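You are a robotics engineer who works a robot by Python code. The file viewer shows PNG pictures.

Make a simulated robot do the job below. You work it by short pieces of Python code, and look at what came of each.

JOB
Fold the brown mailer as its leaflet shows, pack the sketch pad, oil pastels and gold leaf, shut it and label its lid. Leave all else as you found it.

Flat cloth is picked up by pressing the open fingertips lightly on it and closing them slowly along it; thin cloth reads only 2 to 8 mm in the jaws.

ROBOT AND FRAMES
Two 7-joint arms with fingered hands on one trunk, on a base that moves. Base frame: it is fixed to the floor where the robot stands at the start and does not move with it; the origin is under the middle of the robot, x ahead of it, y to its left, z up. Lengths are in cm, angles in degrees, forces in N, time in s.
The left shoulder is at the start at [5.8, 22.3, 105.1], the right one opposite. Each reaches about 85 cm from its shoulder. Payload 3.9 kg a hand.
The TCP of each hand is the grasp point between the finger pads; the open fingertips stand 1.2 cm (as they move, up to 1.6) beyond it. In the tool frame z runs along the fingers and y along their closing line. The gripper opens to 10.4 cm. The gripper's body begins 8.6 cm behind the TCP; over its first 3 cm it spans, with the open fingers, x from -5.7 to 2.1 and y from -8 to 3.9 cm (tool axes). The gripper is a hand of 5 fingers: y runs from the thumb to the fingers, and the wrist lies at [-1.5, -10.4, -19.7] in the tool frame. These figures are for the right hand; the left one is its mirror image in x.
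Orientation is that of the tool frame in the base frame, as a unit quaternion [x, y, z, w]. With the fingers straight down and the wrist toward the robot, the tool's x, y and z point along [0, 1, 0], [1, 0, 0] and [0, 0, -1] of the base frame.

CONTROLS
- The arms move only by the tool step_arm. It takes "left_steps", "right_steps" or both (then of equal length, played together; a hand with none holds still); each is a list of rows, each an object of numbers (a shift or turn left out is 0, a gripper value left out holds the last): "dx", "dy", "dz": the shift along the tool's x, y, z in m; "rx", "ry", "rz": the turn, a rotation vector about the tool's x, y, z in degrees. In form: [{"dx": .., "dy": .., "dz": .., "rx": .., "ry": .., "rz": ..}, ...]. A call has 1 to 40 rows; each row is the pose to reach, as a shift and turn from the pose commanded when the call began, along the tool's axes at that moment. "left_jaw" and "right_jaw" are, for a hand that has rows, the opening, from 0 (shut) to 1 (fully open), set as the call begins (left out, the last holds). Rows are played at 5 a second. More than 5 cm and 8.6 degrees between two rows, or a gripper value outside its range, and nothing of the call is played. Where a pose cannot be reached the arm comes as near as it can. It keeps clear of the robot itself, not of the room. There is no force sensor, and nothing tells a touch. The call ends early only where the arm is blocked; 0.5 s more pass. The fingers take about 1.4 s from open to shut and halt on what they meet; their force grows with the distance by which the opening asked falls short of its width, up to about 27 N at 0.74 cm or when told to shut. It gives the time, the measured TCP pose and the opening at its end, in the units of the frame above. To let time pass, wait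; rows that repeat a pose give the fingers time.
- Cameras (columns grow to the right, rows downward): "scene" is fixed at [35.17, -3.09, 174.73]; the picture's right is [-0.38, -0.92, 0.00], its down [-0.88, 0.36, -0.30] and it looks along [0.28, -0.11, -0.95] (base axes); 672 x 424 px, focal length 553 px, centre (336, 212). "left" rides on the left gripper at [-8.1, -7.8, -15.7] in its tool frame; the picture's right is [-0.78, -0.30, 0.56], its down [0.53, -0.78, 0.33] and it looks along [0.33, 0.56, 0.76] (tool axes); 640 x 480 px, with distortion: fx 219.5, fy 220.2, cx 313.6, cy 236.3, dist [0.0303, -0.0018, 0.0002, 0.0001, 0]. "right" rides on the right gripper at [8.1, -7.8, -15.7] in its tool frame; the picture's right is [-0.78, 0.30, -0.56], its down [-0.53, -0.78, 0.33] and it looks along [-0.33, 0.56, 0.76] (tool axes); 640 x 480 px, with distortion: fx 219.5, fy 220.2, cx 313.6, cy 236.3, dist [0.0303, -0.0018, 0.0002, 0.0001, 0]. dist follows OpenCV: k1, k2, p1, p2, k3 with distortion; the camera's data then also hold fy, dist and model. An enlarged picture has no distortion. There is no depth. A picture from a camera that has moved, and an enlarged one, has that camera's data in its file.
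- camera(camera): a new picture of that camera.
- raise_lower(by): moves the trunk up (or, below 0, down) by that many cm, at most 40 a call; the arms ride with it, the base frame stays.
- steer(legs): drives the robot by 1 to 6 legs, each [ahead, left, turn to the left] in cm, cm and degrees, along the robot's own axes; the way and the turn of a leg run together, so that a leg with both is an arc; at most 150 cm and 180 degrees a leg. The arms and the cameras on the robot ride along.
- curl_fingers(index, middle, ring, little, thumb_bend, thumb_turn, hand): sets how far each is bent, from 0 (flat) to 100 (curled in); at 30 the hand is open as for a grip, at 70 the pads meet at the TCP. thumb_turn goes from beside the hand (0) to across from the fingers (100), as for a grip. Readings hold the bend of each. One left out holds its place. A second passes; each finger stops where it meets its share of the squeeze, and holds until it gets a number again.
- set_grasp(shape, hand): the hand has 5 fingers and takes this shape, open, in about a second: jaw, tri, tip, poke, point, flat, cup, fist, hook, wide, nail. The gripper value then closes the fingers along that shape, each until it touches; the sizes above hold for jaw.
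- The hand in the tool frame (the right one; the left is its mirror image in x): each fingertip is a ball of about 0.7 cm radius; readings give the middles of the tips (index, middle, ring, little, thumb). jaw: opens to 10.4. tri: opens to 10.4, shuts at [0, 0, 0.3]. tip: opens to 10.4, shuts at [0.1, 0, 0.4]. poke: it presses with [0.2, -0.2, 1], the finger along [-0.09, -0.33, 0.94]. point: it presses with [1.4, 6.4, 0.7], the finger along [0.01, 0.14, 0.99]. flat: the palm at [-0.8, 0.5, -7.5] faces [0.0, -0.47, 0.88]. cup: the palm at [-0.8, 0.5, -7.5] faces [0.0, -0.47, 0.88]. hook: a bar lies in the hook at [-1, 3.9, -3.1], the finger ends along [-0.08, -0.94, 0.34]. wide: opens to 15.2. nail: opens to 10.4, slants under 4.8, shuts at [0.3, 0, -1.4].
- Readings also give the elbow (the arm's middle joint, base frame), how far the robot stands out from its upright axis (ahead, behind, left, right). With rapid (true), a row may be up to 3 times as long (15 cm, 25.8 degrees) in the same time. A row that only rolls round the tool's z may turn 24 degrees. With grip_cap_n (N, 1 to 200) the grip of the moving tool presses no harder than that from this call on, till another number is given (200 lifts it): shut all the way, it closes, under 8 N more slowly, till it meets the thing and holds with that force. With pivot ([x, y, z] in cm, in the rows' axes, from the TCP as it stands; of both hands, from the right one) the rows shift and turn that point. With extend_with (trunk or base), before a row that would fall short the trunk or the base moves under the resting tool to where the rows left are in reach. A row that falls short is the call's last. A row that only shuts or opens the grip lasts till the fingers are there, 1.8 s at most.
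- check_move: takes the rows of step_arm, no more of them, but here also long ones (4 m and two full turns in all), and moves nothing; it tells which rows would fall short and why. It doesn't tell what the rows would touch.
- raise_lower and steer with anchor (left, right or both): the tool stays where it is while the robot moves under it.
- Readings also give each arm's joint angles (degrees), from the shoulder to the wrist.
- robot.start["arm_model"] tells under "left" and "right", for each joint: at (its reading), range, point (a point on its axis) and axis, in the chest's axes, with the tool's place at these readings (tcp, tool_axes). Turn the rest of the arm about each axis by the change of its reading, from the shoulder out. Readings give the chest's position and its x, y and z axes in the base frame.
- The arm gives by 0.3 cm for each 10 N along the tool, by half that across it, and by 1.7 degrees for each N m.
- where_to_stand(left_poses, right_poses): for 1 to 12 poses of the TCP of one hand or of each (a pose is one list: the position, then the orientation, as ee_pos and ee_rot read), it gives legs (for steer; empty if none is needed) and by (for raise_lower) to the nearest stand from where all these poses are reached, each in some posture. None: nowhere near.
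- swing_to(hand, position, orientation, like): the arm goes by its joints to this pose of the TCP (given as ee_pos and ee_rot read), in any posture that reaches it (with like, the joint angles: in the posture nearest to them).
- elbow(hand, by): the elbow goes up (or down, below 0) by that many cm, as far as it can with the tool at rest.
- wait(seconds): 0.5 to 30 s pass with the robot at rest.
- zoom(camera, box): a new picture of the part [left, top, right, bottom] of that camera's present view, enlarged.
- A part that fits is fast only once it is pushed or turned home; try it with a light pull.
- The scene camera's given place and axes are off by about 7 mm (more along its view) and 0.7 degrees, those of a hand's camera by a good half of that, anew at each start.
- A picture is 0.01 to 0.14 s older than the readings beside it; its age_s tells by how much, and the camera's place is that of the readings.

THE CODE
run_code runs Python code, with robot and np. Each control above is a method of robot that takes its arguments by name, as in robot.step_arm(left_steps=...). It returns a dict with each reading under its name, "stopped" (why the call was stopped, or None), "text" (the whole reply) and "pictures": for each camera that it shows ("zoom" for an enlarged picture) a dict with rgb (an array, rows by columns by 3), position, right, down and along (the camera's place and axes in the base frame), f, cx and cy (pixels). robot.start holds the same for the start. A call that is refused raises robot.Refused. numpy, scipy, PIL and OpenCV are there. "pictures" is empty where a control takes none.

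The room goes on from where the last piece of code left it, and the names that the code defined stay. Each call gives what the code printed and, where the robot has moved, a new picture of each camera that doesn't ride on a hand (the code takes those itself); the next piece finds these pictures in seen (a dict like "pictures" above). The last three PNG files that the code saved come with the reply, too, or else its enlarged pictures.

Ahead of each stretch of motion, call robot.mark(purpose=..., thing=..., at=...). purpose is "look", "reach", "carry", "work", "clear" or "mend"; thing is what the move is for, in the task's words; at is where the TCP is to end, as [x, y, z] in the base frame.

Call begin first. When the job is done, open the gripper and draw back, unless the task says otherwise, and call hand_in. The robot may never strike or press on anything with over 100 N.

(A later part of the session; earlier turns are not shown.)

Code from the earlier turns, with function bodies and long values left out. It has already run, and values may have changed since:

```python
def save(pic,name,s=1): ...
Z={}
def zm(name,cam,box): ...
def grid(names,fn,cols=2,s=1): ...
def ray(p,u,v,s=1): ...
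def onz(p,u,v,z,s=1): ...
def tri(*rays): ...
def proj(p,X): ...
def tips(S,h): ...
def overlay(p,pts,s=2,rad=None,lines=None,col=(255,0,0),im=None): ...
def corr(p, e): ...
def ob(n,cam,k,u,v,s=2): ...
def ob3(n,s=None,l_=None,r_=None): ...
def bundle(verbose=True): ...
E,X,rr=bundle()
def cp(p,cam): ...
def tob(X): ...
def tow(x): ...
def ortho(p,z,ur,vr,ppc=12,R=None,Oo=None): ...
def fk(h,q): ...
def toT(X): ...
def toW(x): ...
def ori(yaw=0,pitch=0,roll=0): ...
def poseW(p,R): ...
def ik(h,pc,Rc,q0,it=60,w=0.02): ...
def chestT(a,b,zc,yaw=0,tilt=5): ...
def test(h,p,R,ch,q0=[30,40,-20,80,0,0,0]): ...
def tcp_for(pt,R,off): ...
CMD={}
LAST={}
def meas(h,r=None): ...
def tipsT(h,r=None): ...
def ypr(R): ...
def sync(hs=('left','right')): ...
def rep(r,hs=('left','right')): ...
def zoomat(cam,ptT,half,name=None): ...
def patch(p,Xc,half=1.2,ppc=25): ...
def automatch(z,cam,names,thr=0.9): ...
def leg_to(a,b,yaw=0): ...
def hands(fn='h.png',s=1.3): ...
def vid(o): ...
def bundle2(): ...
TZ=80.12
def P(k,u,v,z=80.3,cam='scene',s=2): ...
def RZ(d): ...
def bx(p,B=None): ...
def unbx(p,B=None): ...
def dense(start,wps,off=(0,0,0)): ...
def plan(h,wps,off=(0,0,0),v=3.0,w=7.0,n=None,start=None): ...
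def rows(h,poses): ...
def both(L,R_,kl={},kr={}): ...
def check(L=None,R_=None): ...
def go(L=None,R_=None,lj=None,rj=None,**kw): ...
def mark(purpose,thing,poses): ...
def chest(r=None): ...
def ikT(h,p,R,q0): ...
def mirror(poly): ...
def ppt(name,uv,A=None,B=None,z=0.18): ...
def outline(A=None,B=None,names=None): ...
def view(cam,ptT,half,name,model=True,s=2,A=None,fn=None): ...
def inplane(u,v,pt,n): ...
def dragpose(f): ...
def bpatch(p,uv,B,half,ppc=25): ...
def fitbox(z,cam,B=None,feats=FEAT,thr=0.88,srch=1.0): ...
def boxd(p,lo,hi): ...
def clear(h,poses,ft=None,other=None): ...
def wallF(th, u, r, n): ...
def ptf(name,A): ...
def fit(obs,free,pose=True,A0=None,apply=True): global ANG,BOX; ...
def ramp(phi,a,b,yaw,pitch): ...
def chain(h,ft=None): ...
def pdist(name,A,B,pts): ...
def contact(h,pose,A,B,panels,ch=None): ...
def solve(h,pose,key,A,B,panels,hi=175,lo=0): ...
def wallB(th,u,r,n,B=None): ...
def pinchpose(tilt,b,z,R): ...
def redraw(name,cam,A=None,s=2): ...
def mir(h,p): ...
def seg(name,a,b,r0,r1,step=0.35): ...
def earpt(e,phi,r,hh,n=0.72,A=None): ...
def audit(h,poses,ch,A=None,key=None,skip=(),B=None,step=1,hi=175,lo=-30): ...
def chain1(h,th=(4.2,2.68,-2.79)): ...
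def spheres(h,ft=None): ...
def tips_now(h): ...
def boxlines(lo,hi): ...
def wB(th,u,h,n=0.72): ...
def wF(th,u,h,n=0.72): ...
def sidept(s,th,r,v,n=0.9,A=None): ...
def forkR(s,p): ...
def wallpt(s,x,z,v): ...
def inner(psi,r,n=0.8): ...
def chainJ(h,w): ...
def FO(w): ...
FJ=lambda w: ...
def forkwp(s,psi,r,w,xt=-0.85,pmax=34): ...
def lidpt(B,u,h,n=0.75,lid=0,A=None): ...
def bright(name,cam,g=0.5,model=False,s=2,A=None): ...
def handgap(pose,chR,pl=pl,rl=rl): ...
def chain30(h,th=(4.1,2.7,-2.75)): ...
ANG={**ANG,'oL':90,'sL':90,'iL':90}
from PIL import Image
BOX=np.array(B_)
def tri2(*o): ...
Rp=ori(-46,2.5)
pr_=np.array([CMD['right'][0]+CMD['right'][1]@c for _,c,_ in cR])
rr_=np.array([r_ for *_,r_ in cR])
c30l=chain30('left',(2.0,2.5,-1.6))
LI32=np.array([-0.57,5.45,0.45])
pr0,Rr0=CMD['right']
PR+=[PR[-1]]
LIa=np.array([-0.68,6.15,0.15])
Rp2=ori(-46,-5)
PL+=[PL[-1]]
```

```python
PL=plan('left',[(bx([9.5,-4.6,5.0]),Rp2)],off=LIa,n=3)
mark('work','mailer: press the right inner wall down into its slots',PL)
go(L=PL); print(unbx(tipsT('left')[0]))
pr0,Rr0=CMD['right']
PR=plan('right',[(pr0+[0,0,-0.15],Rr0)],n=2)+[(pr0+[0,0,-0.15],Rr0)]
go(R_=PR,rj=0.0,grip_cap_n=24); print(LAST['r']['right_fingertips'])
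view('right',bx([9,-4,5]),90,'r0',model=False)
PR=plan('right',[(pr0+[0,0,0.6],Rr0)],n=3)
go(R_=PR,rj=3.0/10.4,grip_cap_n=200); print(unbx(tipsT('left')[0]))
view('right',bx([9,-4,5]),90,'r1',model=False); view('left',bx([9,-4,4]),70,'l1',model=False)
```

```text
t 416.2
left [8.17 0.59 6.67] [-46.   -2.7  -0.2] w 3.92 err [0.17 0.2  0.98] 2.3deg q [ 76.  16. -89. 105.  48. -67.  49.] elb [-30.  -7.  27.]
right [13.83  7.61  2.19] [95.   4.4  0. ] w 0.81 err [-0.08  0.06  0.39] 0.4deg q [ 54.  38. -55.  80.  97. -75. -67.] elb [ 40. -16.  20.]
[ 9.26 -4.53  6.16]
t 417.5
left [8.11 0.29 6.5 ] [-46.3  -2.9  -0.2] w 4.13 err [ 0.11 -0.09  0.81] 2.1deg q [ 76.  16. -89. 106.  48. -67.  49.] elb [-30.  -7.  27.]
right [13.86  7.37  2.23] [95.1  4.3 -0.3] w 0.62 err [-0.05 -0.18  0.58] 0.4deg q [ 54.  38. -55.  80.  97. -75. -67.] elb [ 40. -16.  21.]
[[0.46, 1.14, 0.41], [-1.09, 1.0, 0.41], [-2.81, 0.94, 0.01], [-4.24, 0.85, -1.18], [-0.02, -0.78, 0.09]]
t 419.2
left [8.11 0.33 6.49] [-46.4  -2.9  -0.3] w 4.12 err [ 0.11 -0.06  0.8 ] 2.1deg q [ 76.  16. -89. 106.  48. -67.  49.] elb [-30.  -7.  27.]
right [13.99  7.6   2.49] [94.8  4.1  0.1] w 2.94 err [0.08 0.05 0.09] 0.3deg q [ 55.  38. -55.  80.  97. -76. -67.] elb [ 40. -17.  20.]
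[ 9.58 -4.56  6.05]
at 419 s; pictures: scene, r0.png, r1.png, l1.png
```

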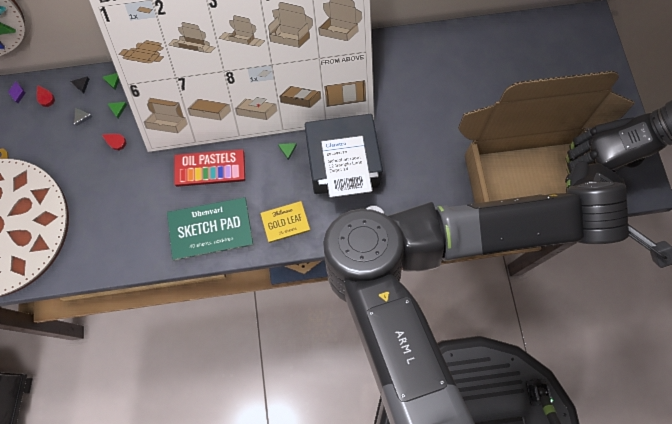

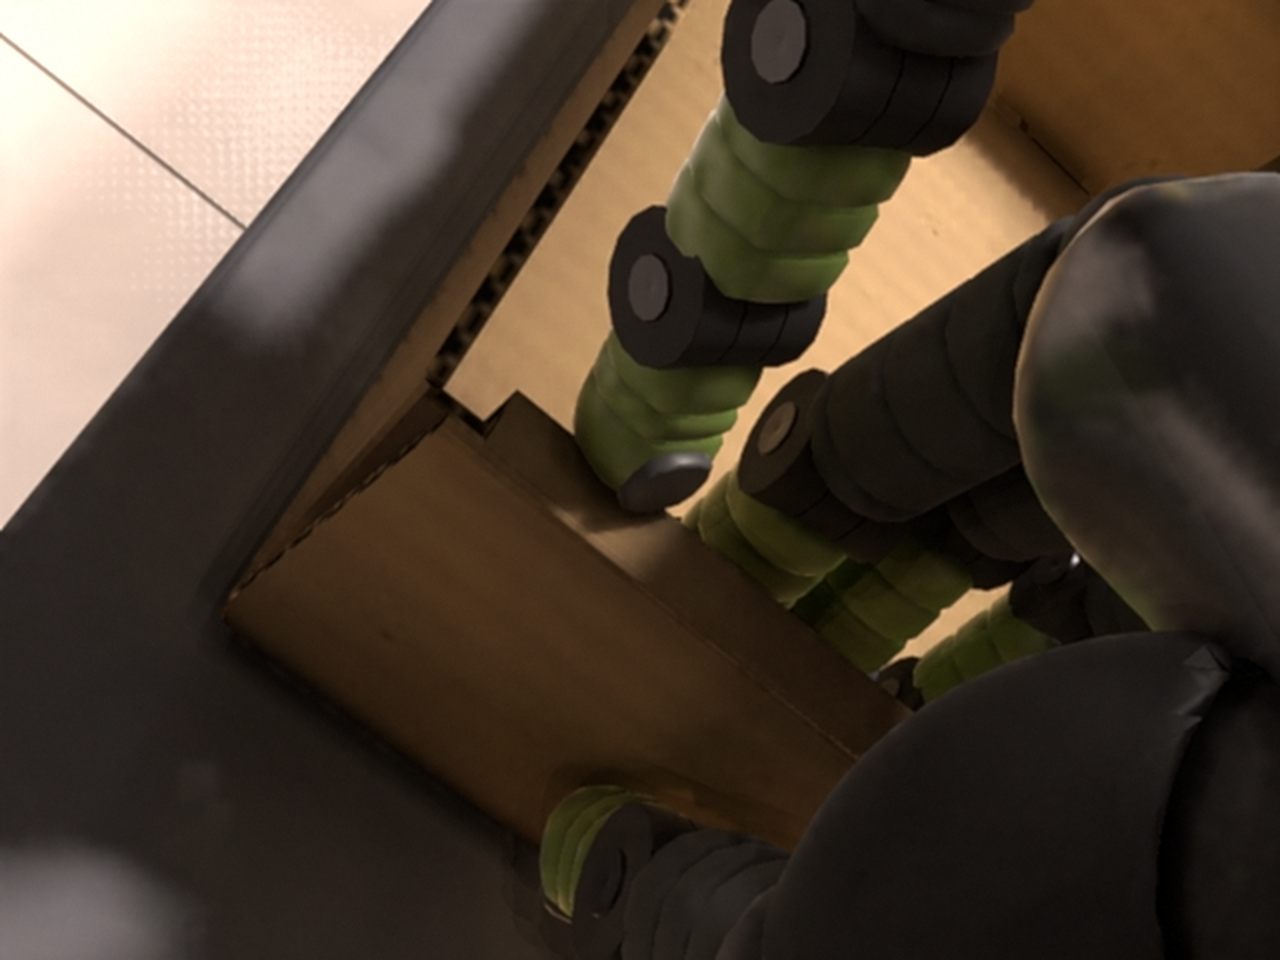

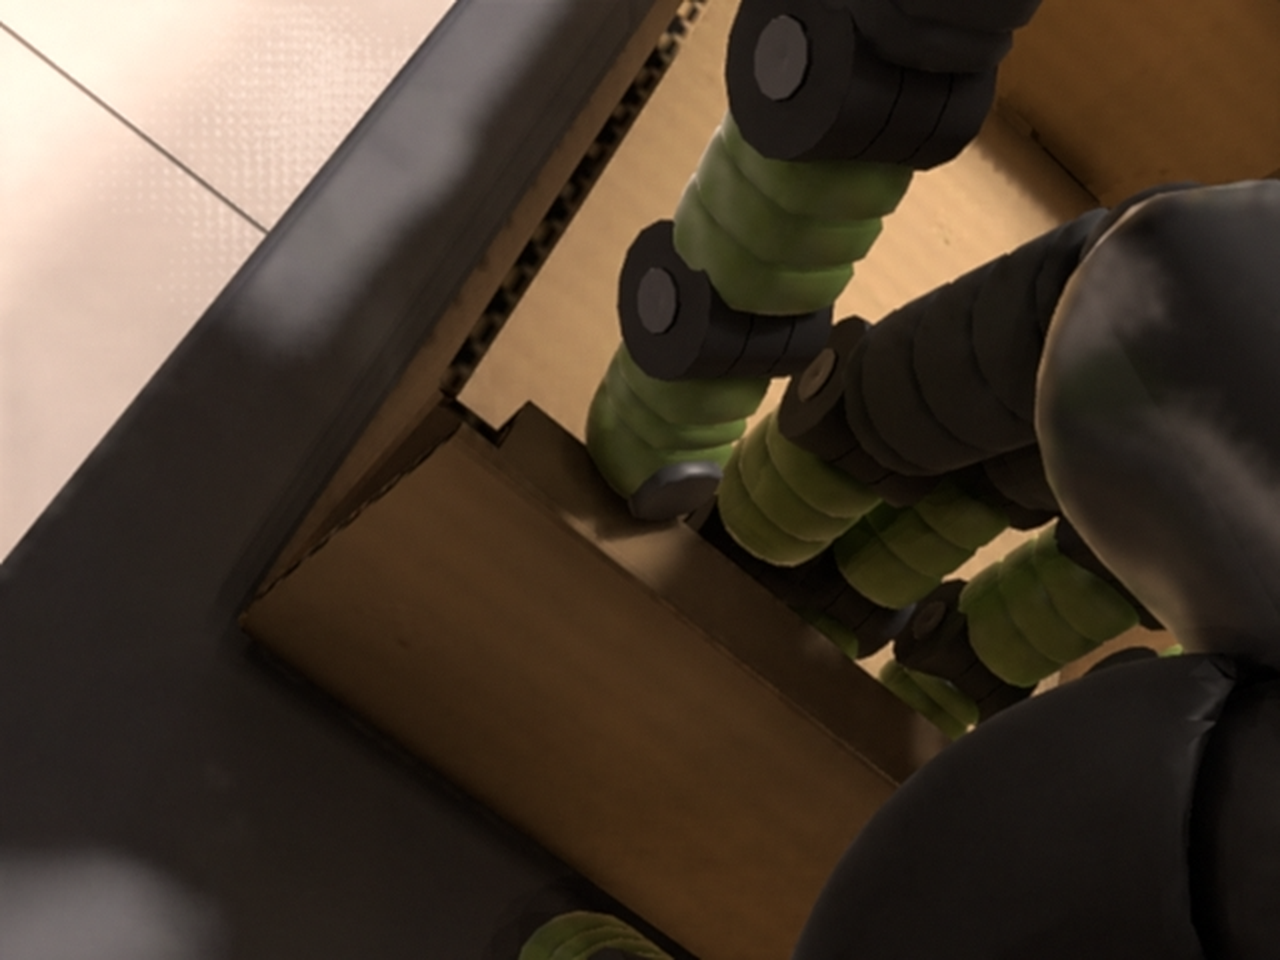

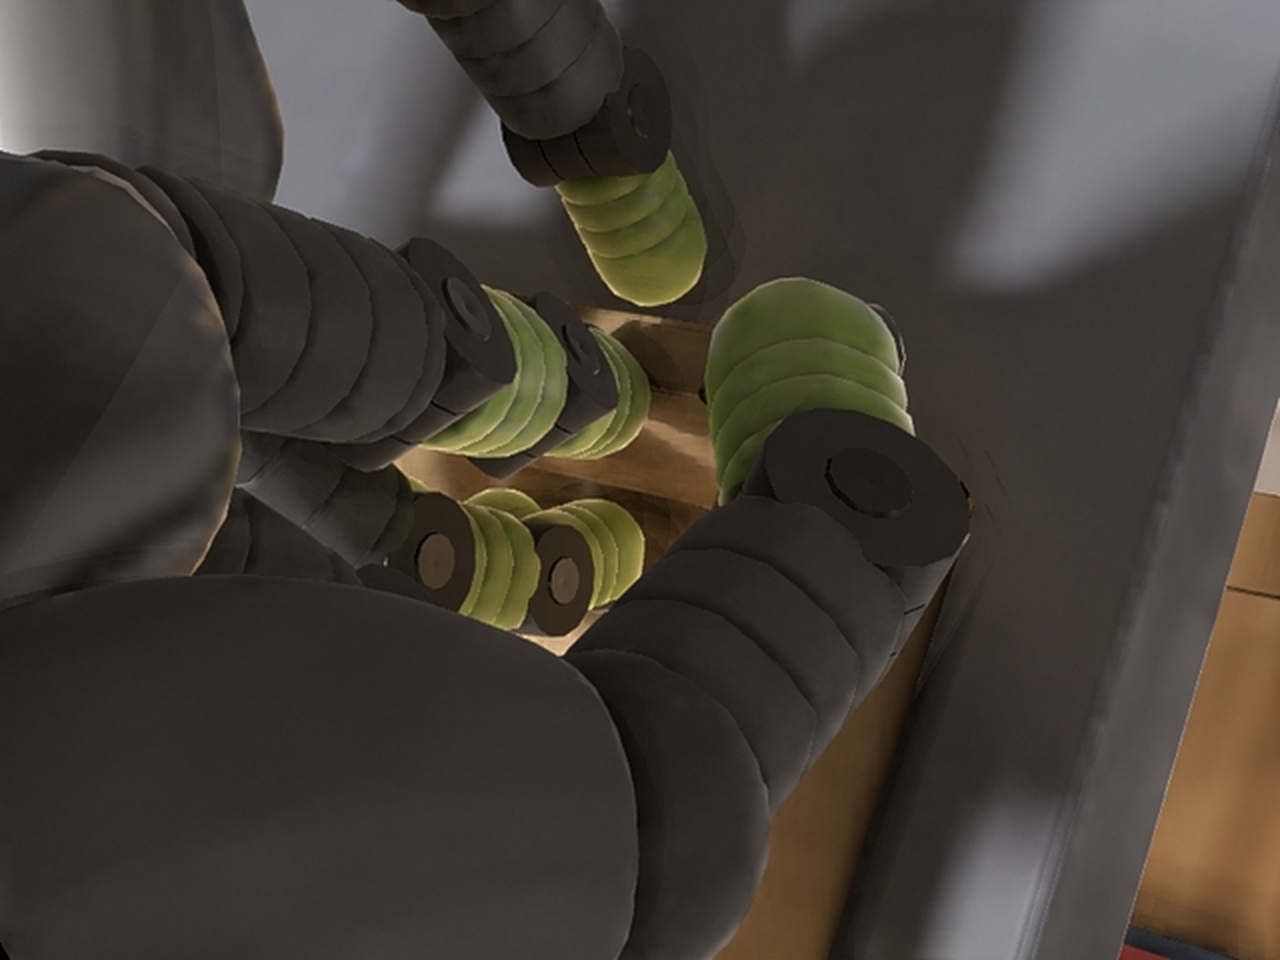

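```python
PL=plan('left',[(bx([9.7,-4.55,6.8]),Rp2),(bx([8.0,-5.2,9.5]),ori(-44,-3))],off=LIa,v=1.0)
mark('clear','mailer: right inner wall',PL)
go(L=PL)
ANG.update(sR=90,iR=90)
view('scene',bx([2,0,2],BOX),130,'s1'); view('right',bx([9,-4,5]),90,'r1',model=False); view('left',bx([9,-3,3]),70,'l1',model=False)
```

```text
t 420.9
left [ 6.37 -0.45 10.  ] [-44.   -3.2  -0.4] w 4.04 err [-0.22 -0.14  0.03] 0.5deg q [ 79.  18. -87. 111.  52. -71.  52.] elb [-32.  -6.  29.]
right [13.93  7.68  2.33] [94.9  4.1  0.2] w 2.97 err [ 0.02  0.13 -0.07] 0.3deg q [ 54.  38. -55.  81.  97. -75. -67.] elb [ 40. -17.  21.]
at 421 s; pictures: scene, s1.png, r1.png, l1.png
```

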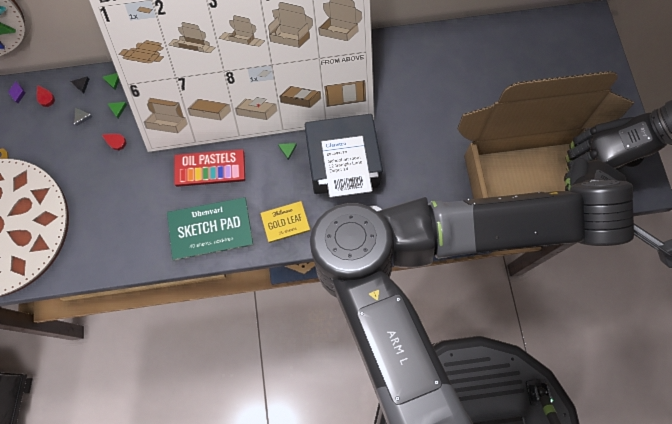

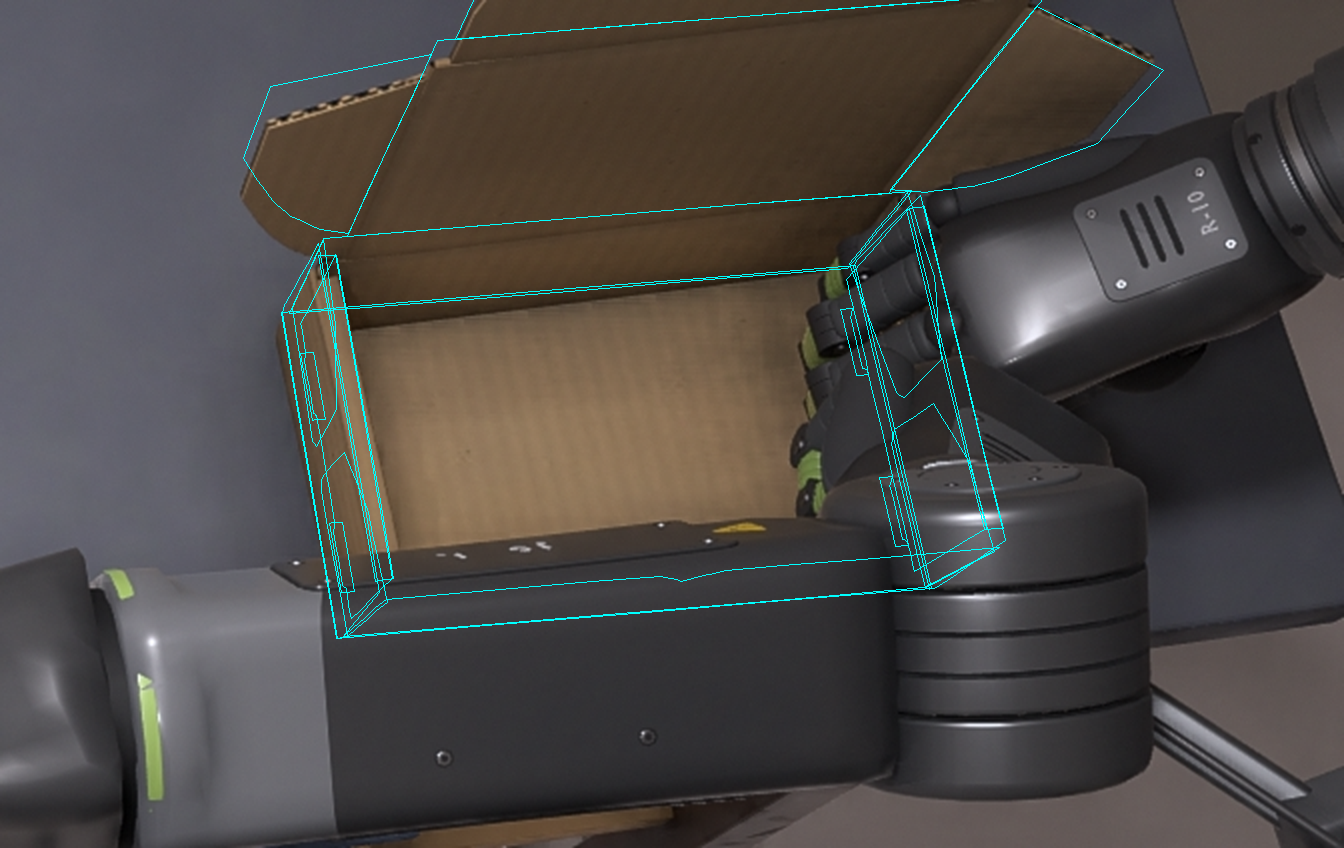

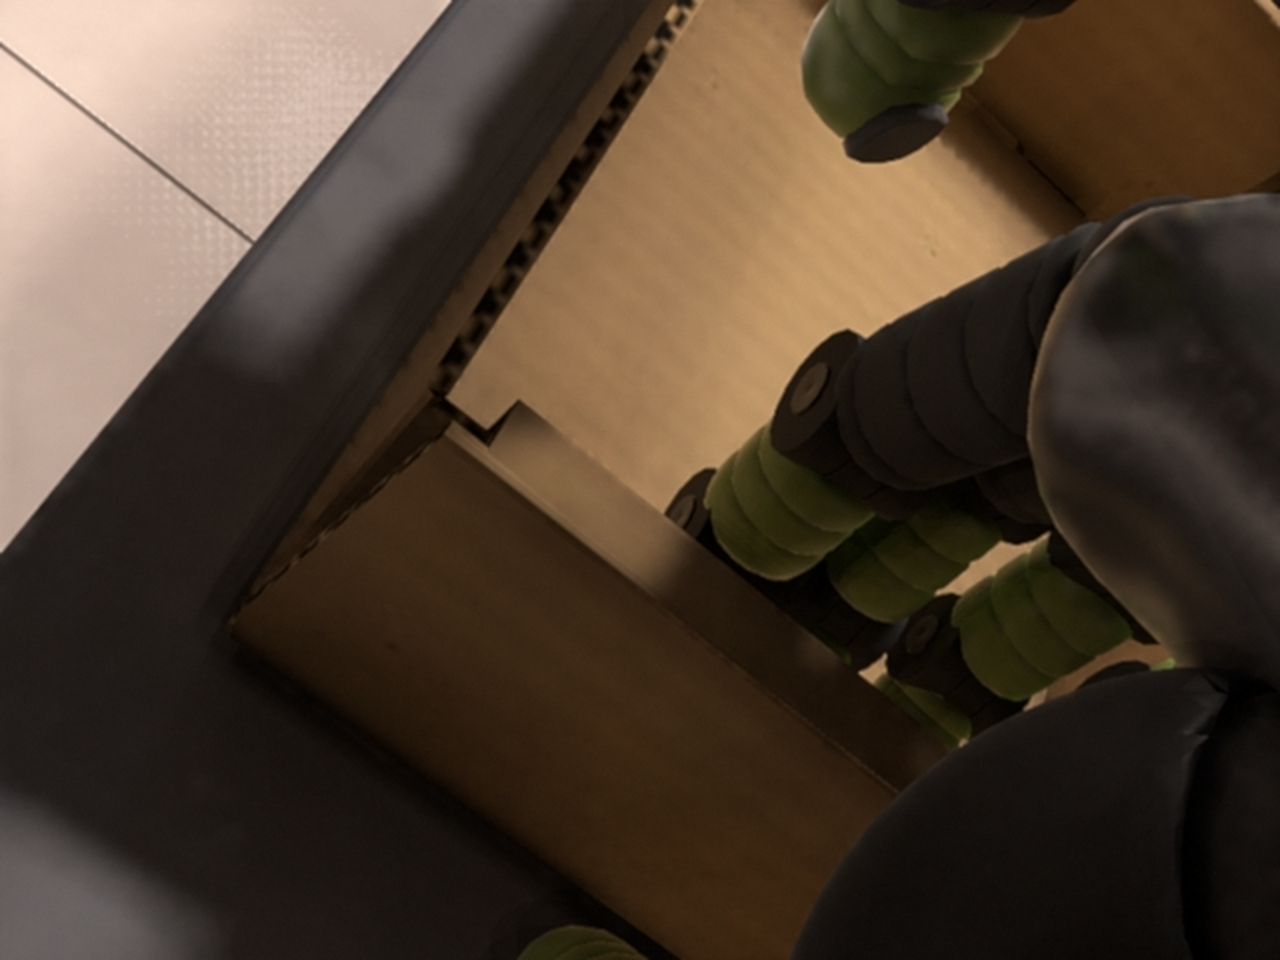

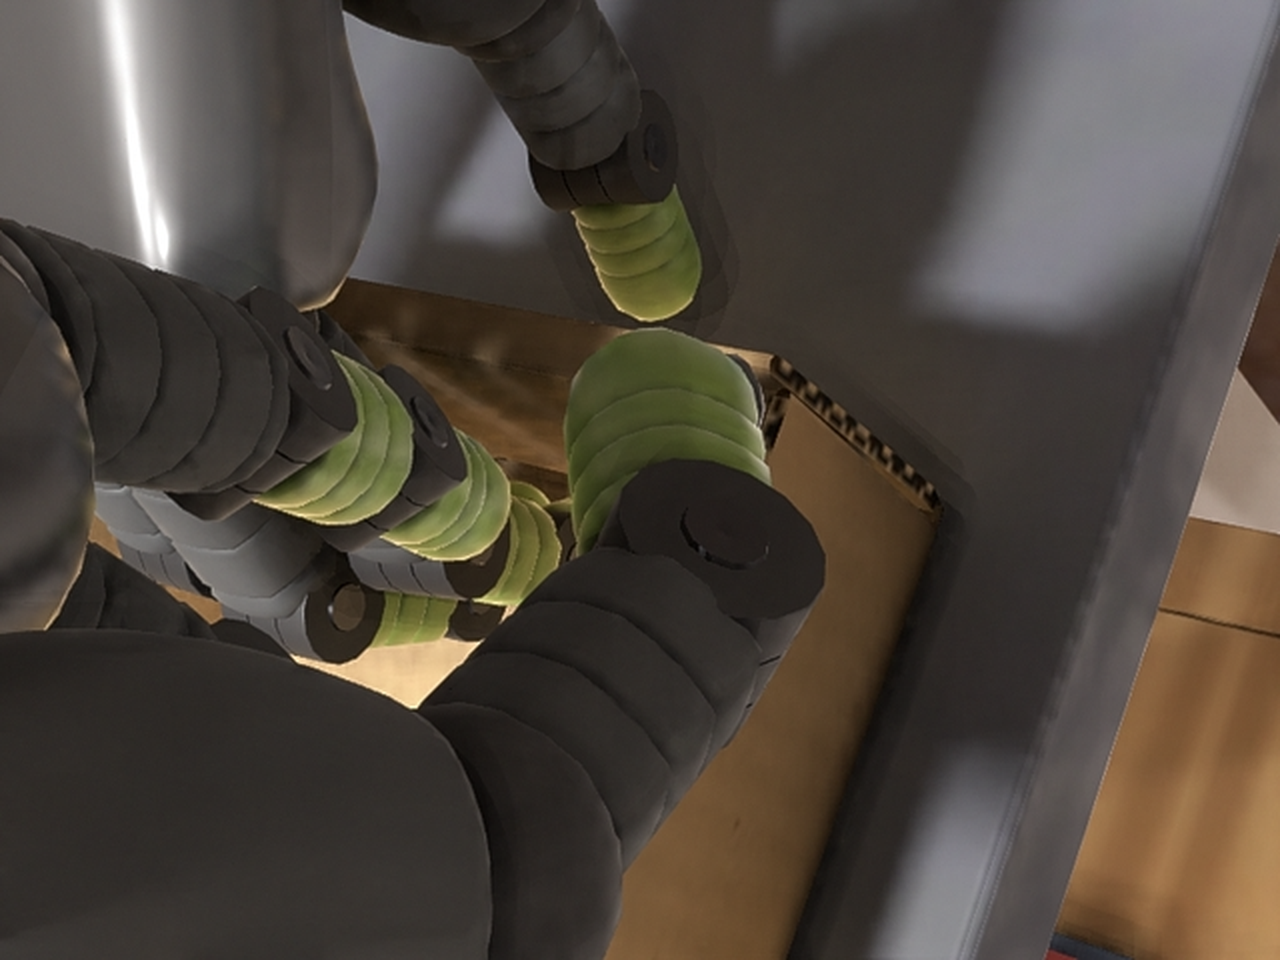

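```python
print({k:toT(v).round(2).tolist() for k,v in X.items()} if isinstance(X,dict) else X)
def crop(name,cam,ptT,half,fn=None):
    z=zoomat(cam,ptT,half,name); Image.fromarray(z['rgb']).resize((z['rgb'].shape[1]*2,z['rgb'].shape[0]*2),Image.LANCZOS).save(fn or name+'.png'); return z
crop('it','scene',[-49,14,0.7],95); crop('bo','scene',bx([0,0,3]),110); crop('rb','right',bx([-9,0,2]),60)
```

```text
{'B0': [-20.49, 18.97, 0.19], 'B1': [-21.34, 8.03, 0.17], 'B10': [-11.36, 33.91, 0.17], 'B11': [-11.65, 29.68, 0.18], 'B12': [-6.65, 35.87, 0.16], 'B13': [-14.02, 22.76, 0.18], 'B2': [-14.55, 19.21, 0.18], 'B3': [-15.49, 6.86, 0.16], 'B4': [-8.67, 17.07, 0.18], 'B5': [-8.42, 14.5, 0.19], 'B6': [-9.14, 10.7, 0.18], 'B7': [-8.89, 8.14, 0.19], 'B8': [-10.07, 1.09, 0.18], 'B9': [-15.47, 3.28, 0.16], 'LFL': [-32.49, 18.33, 7.5], 'LFR': [-25.48, 18.33, 7.47], 'LNL': [-32.5, 8.28, 7.41], 'LNR': [-25.45, 8.26, 7.45], 'gFL': [-44.76, 9.26, 0.8], 'gFR': [-37.4, 10.44, 0.79], 'gNL': [-43.89, 3.87, 0.82], 'gNR': [-36.55, 5.05, 0.76], 'gNRb': [-36.55, 5.02, 0.01], 'oFL': [-59.08, 22.35, 1.11], 'oFR': [-46.63, 21.65, 1.12], 'oNL': [-59.37, 16.6, 1.1], 'oNLb': [-59.39, 16.65, 0.02], 'oNR': [-46.9, 15.87, 1.12], 'oNRb': [-46.95, 15.95, 0.03], 'pFR': [-47.18, 12.61, 0.66], 'pNR': [-46.7, 3.88, 0.66], 'pNRb': [-46.72, 3.85, -0.02], 'rNR': [22.21, 4.79, 0.18], 'R0': [10.64, 15.62, 0.18], 'R1': [10.92, 13.1, 0.19], 'R2': [10.17, 9.26, 0.19], 'R3': [10.61, 6.65, -0.02], 'R4': [23.07, 15.76, 0.18], 'R5': [17.22, 20.48, 0.18], 'R6': [16.44, 31.88, -0.02], 'R7': [11.9, 34.51, 0.16], 'R8': [16.25, 4.47, 0.19], 'R9': [17.2, 16.89, 0.17]}
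at 421 s; pictures: it.png, bo.png, rb.png
```

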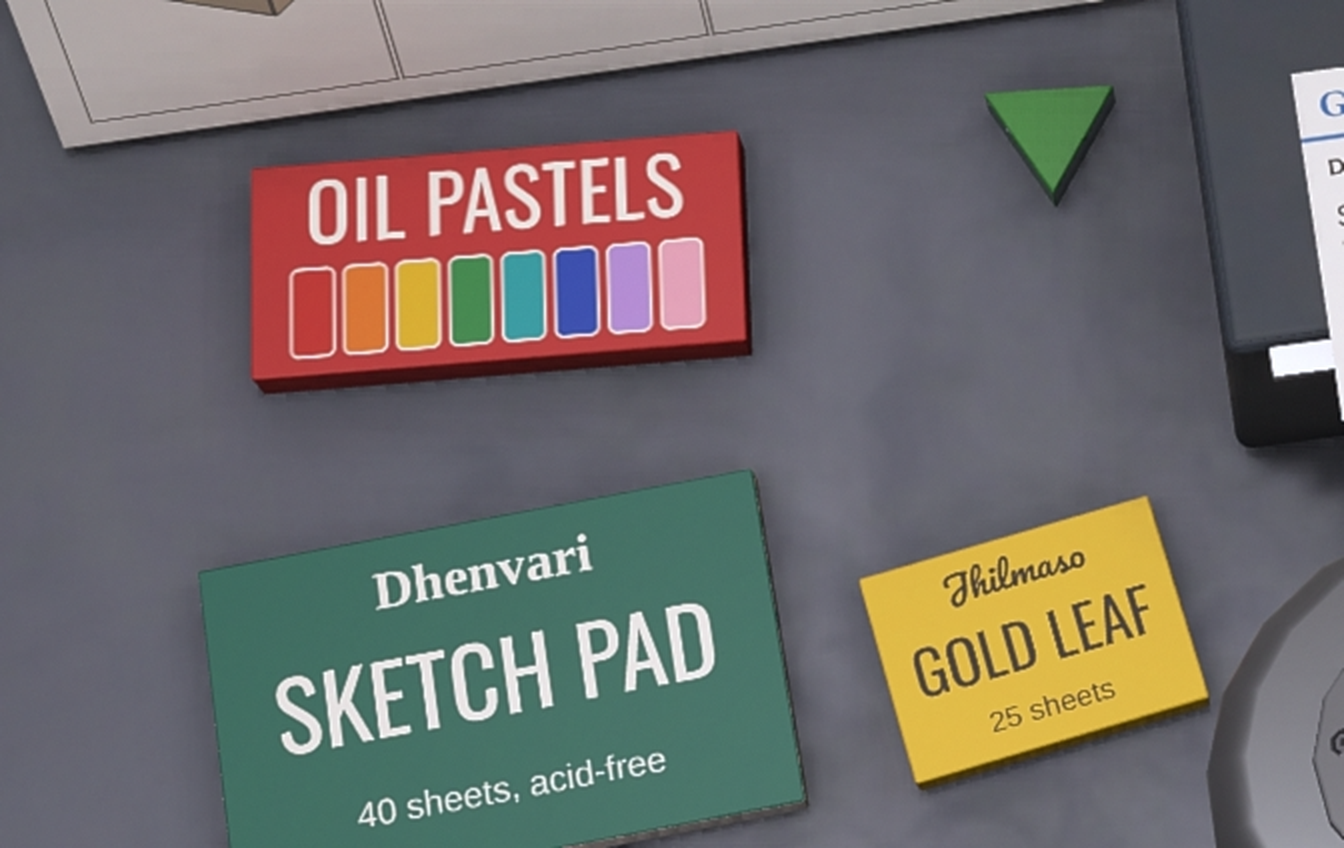

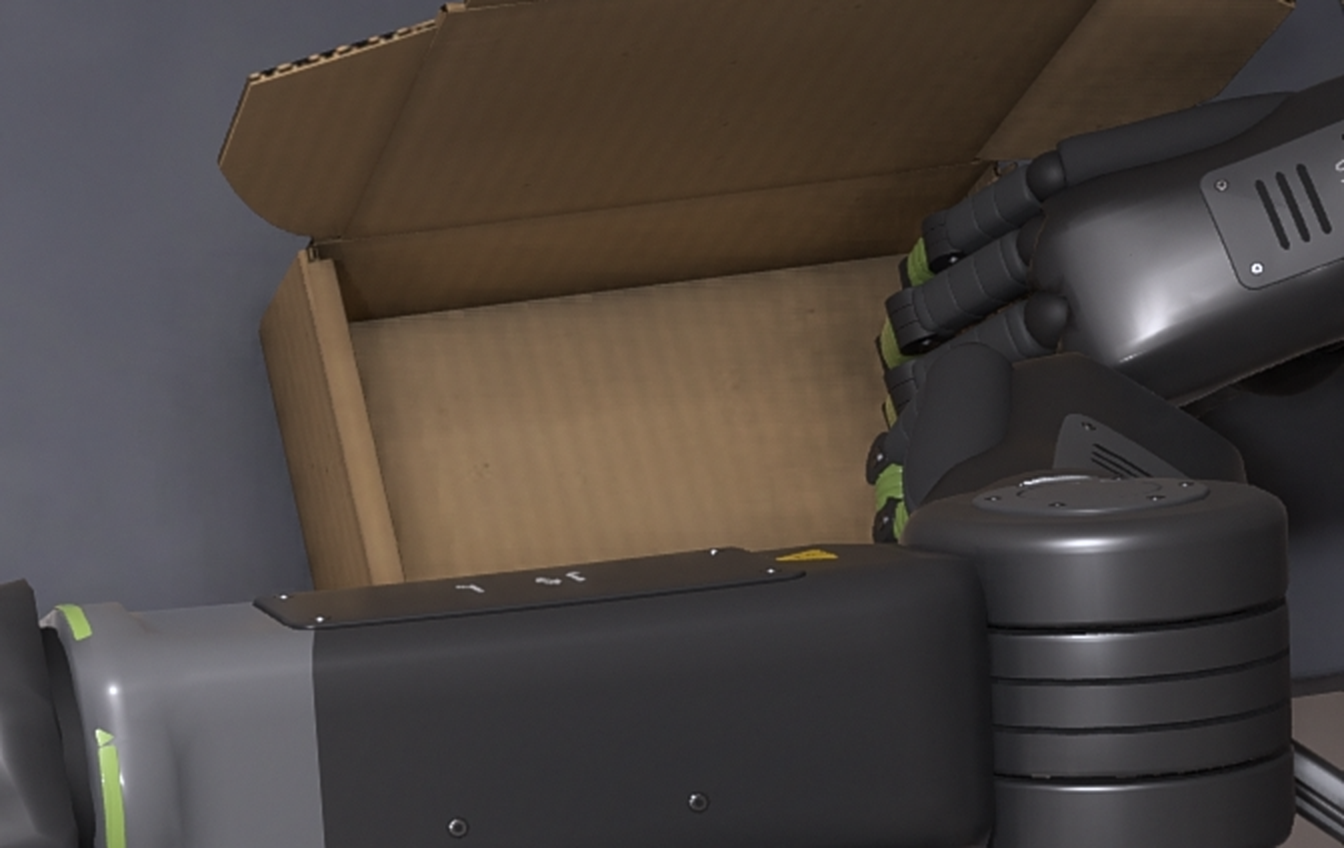

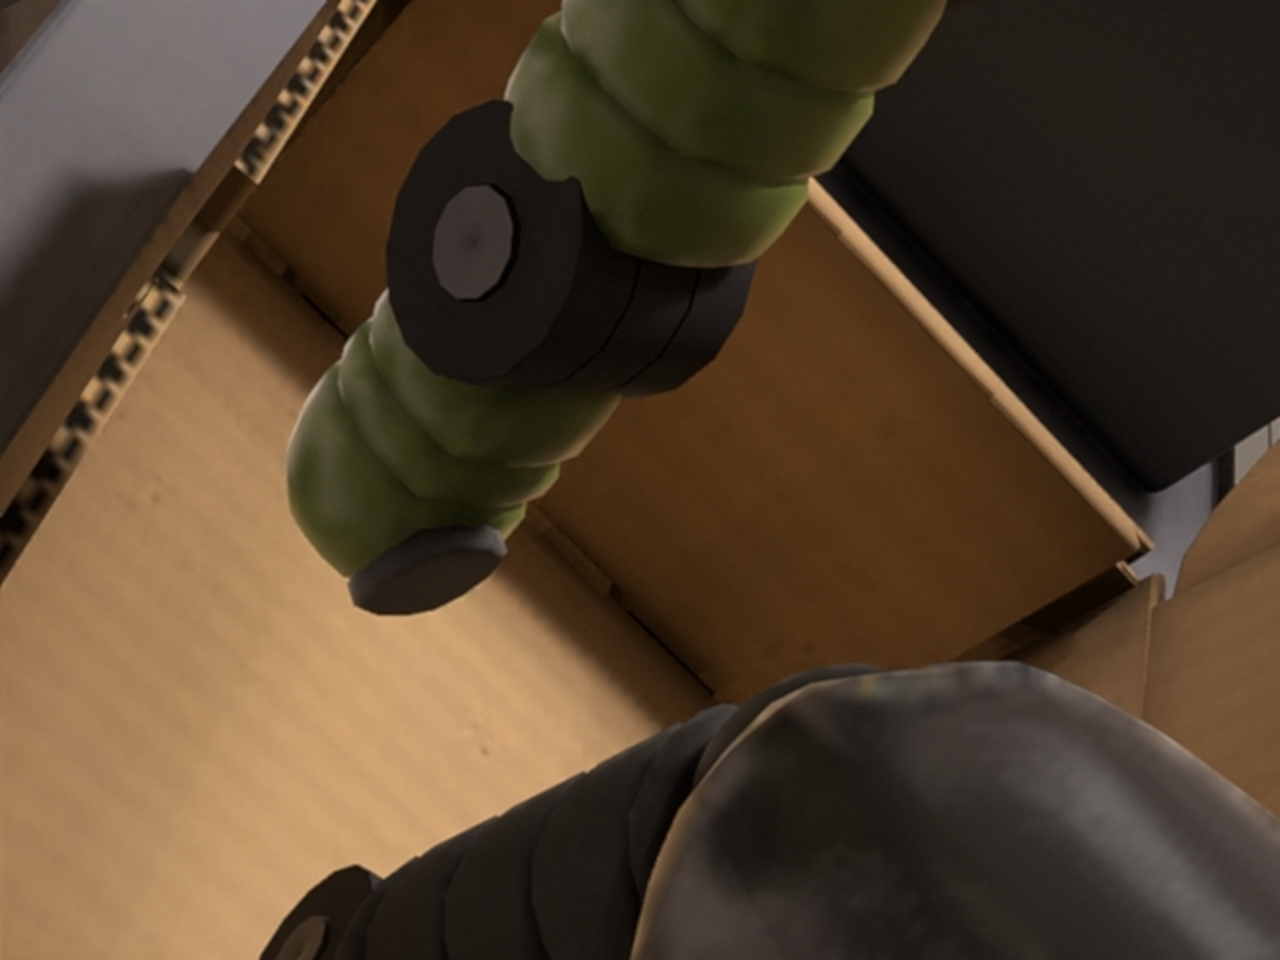

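```python
def onT(k,cam,px,py,z): return toT(onz(cp(Z[k],cam),px,py,TZ+z,2))
it={'oFL':(251,169,1.11),'oFR':(738,130,1.11),'oNL':(253,379,1.11),'oNR':(745,340,1.11),'pFL':(199,572,.66),'pFR':(750,470,.66),'pNR':(803,801,.66),'gFL':(860,579,.8),'gFR':(1146,496,.8),'gNL':(917,783,.8),'gNR':(1207,698,.8),'bd0':(66,149,0),'bd1':(1100,2,0)}
PT={k:onT('it','scene',*v) for k,v in it.items()}
for k in PT: print(k,PT[k].round(2), (PT[k]-toT(X[k])).round(2) if k in X else '')
def rect(FL,FR,NR):
    c=(FL+NR)/2; d=FR-FL; return c.round(2),round(np.degrees(np.arctan2(d[1],d[0])),1),round(np.linalg.norm(d),2),round(np.linalg.norm(FR-NR),2)
ITEM={n:rect(PT[k+'FL'],PT[k+'FR'],PT[k+'NR']) for n,k in (('pad','p'),('pastels','o'),('gold','g'))}; print(ITEM)
obs=[('bo','scene','floor',(-10.36,6.08),259,331,0),('bo','scene','oL',(-15.93,6.2),302,251,0),('bo','scene','lid',(-9.28,23.35),441,6),('bo','scene','wL',(-13.82,21.05),250,77),('bo','scene','wR',(13.82,21.05),1294,3),('bo','scene','B',(9.28,11.57),979,159),('bo','scene','B',(-9.28,11.57),342,240),
 ('r1','right','floor',(10.36,-6.08),229,630,0),('r1','right','oR',(15.93,-6.2),446,427,0),('l1','left','oR',(15.93,-6.2),775,357,0),('l1','left','floor',(10.36,-6.08),941,510,0)]
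fit(obs,['B','lid','wL','wR'])
```

```text
oFL [-59.09  22.38   1.11] [-0.01  0.03 -0.  ]
oFR [-46.6   21.68   1.11] [ 0.03  0.03 -0.01]
oNL [-59.36  16.62   1.11] [0.01 0.02 0.01]
oNR [-46.96  15.9    1.11] [-0.05  0.03 -0.01]
pFL [-61.1   11.86   0.66] 
pFR [-47.21  12.58   0.66] [-0.03 -0.03  0.  ]
pNR [-46.73   3.85   0.66] [-0.03 -0.03  0.  ]
gFL [-44.75   9.28   0.8 ] [0.02 0.02 0.  ]
gFR [-37.42  10.43   0.8 ] [-0.01 -0.01  0.01]
gNL [-43.9    3.87   0.8 ] [-0.01 -0.   -0.02]
gNR [-36.57   5.     0.8 ] [-0.02 -0.05  0.04]
bd0 [-64.11  24.15   0.  ] 
bd1 [-36.94  24.48   0.  ] 
{'pad': (array([-53.92,   7.85,   0.66]), np.float64(3.0), np.float64(13.91), np.float64(8.75)), 'pastels': (array([-53.02,  19.14,   1.11]), np.float64(-3.2), np.float64(12.51), np.float64(5.79)), 'gold': (array([-40.66,   7.14,   0.8 ]), np.float64(8.9), np.float64(7.42), np.float64(5.5))}
{'B': 86.41, 'lid': -1.84, 'wL': 0.43, 'wR': 19.89} [ 3.61  8.89 -0.7 ] res [0.04 0.12 0.03 0.05 0.   0.2  0.11 0.03 0.04 0.12 0.15]
at 421 s; pictures: none, as the robot has not moved
```

```python
cpad=ITEM['pad'][0]; Rg=ori(3.0,0)
pr0,Rr0=CMD['right']
PL=plan('left',[([-8,-1.0,10.5],ori(-30,0)),([-38,1.5,10.0],ori(-3,0)),([cpad[0]+0.8,cpad[1]-0.5,6.0],Rg),([cpad[0],cpad[1],4.0],Rg)],v=4.4)
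PRa=plan('right',[(pr0+[0,0,3],Rr0),(pr0+[0.3,-0.2,6.2],Rr0),(bx([15,-2,9.5]),ori(88,8))],v=1.6)
PR=[CMD['right']]*2+PRa; PR=PR+[PR[-1]]*(len(PL)-len(PR))
t=check(PL,PR); FTt=[[-0.6,5.9,0.3],[0.87,-0.69,-5.74],[2.42,-1.05,-6.24],[3.6,-0.89,-6.69],[0,-6,0.2]]
clear('left',PL,ft=FTt,other=PR); audit('right',PRa,chainJ('right',3.0))
assert 'every row' in t
mark('reach','sketch pad',[(cpad+[0,0,0.3],Rg)])
r=robot.set_grasp(shape='tip',hand='left'); LAST['r']=r
go(PL,PR); print(LAST['r']['left_fingertips'],LAST['r']['left_bend'],LAST['r']['left_shape'])
crop('l1','left',cpad,150); view('scene',bx([0,0,2],BOX),110,'s1')
```

```text
16 rows: every row is in reach
left fingertips at the last pose, as now bent (base frame): [[73.2, 6.7, 83.8], [67.1, 9.2, 89.8], [67.2, 10.8, 90.4], [67.5, 11.9, 90.8], [69.5, 3.8, 86.7]]
right fingertips at the last pose, as now bent (base frame): [[48.5, -59.6, 89.6], [50.1, -60.1, 89.6], [51.7, -60.6, 89.9], [53.1, -61.0, 91.2], [47.8, -64.1, 89.0]]
left {'table': (2.9, 't0', 15), 'printer': (4.1, 't0', 9), 'label': (1.8, 't0', 9), 'hand': (2.1, 't0', 'k0', 0)}
0  | (0.73, 'iR', 'Id0.0')
1  | (0.73, 'iR', 'Id0.0')
2  | (0.7, 'iR', 'Id0.0')
3  | (1.5, 'iR', 'Id0.0')
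4  | (2.11, 'iR', 'Id0.0')
5  | (2.41, 'oR', 'Id0.0')
6  | (2.49, 'wR', 'Ld0.0')
7  | (2.29, 'wR', 'Ld0.0')
t 426.3
left [-54.11   7.35   4.27] [ 3.2  0.  -0.2] w 10.36 err [-0.19 -0.5   0.27] 0.3deg q [ 65.  83. -81.  88.  78. -35.  15.] elb [-56. -32.  34.]
right [18.63  6.83  9.65] [88.1  7.8  0.1] w 2.97 err [0.05 0.13 0.15] 0.3deg q [ 54.  48. -48.  89. 103. -77. -60.] elb [ 45. -20.  23.]
[[0.05, 5.83, 0.26], [0.87, -0.38, -4.85], [2.51, -0.7, -5.5], [3.73, -0.79, -6.27], [0.0, -5.92, 0.15]] [30.0, 93.0, 95.0, 96.0, 30.0, 97.0] tip
at 426 s; pictures: scene, l1.png, s1.png
```

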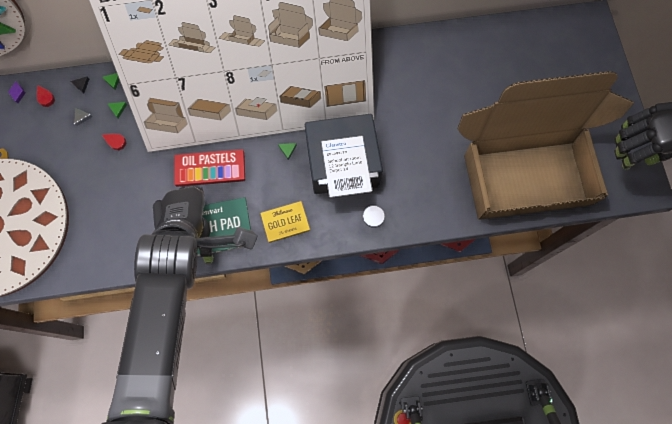

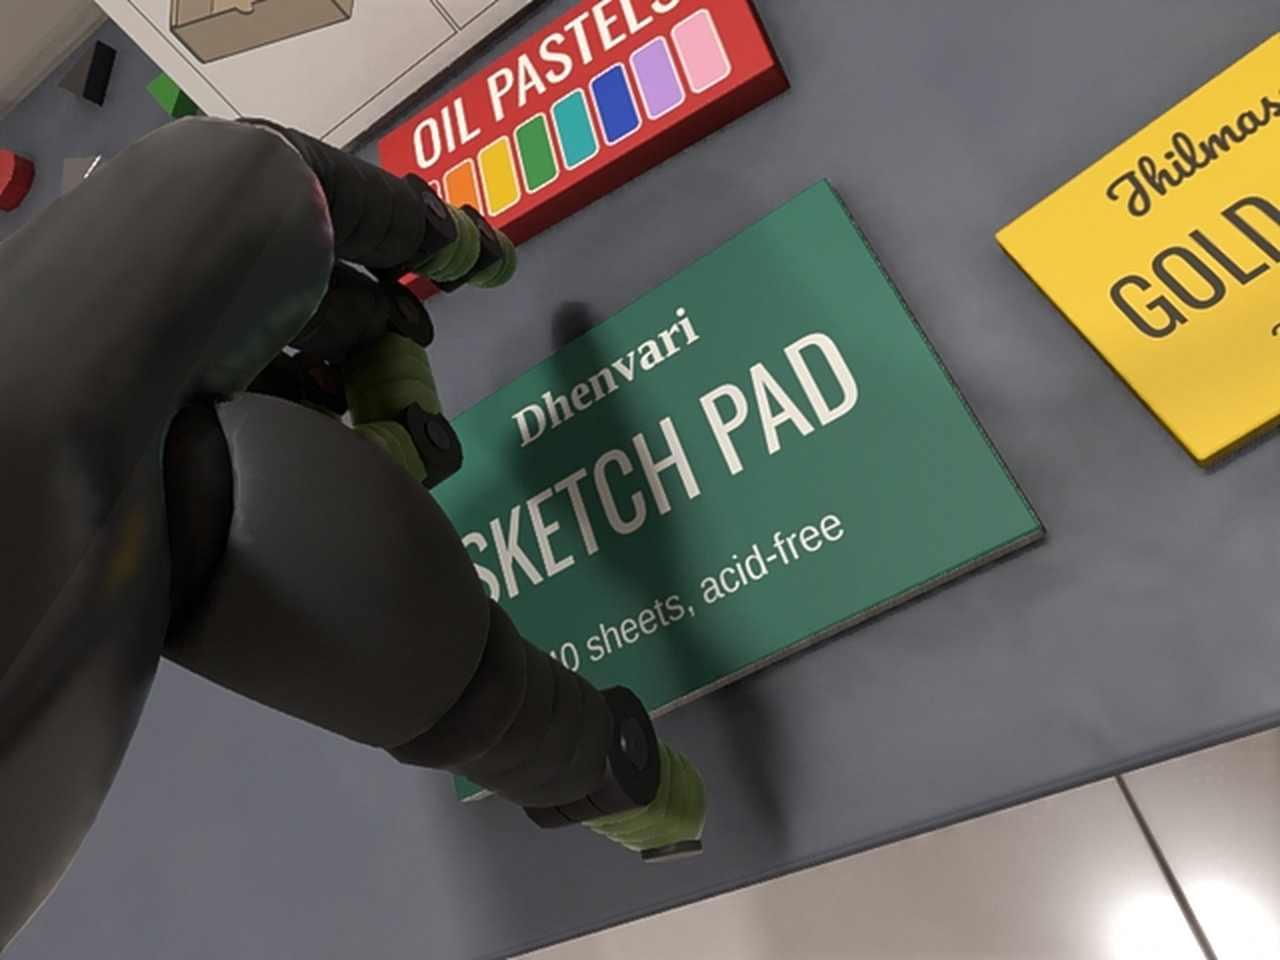

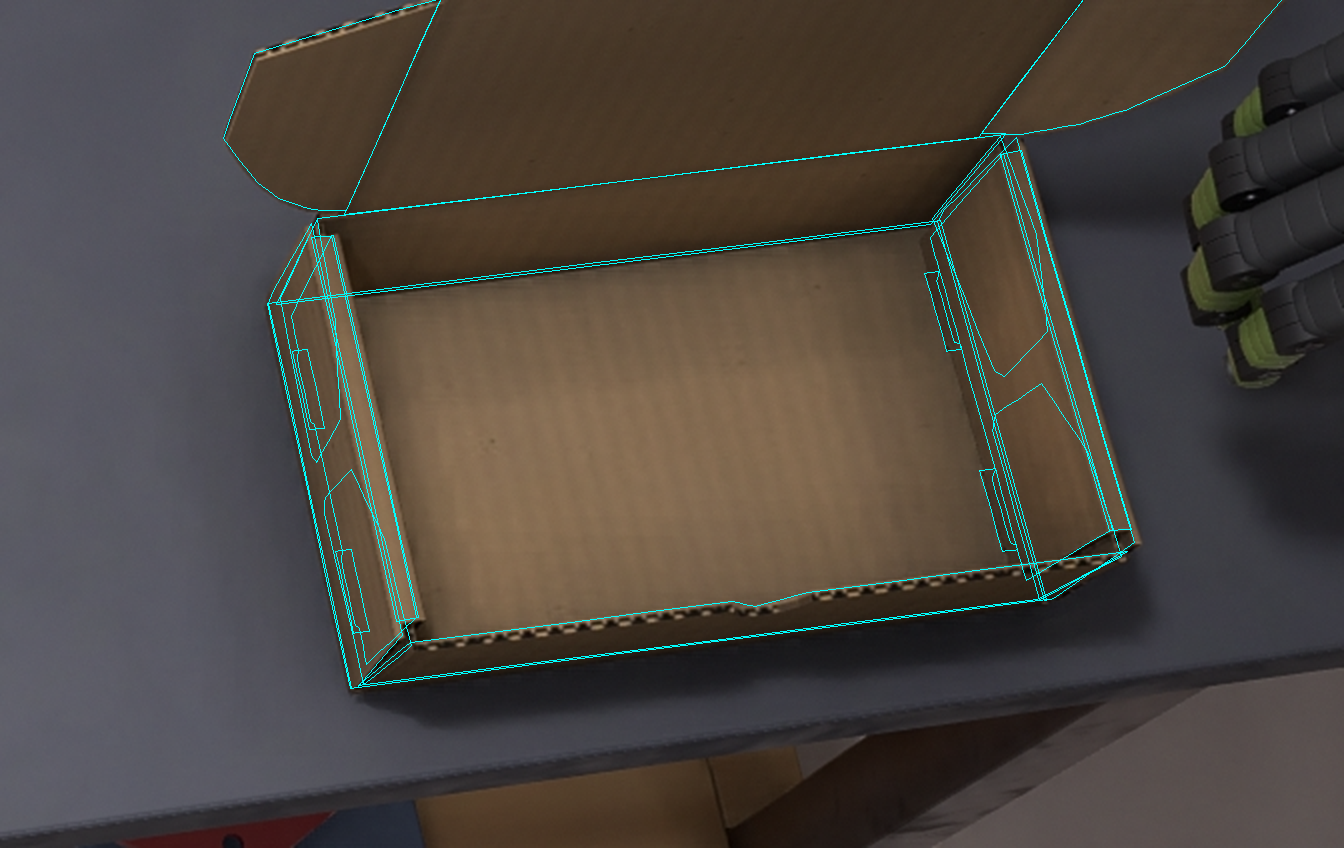

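```python
for k,px in (('pFR',(826,179)),('pNR',(1041,527)),('pNL',(459,798))): print(k,onT('l1','left',*px,0.66).round(2),PT.get(k))
print(onT('l1','left',996,237,0.8).round(2),PT['gFL'])
p_=Z['l1']; print(toT(p_['position']), CMD['left'][0]+CMD['left'][1]@np.array([-8.1,-7.8,-15.7]))
print(LAST['r']['text'][-400:])
crop('s2','scene',bx([9.5,0,1]),45)
```

```text
pFR [-47.2   12.51   0.66] [-47.21  12.58   0.66]
pNR [-46.71   3.81   0.66] [-46.73   3.85   0.66]
pNL [-60.71   3.12   0.66] None
[-44.79   9.16   0.8 ] [-44.75   9.28   0.8 ]
[-45.62   0.21  19.92] [-45.42   0.48  19.7 ]
-80.46, 103.15]
left joints allow a turn about the tool's z of: [0.0, -170.0]
right joints allow a turn about the tool's z of: [200.0, -130.0]
trunk travel left (down, up): [-28.0, 11.2]
robot x, y, heading: [8.09, -30.78, -15.2]
stands out: [53.8, 37.9, 60.4, 53.4]
chest position: [6.54, -30.25, 116.68]
chest axes: [[0.9633, -0.2642, -0.0469], [0.2645, 0.9644, -0.0009], [0.0454, -0.0115, 0.9989]]
at 426 s; pictures: s2.png
```

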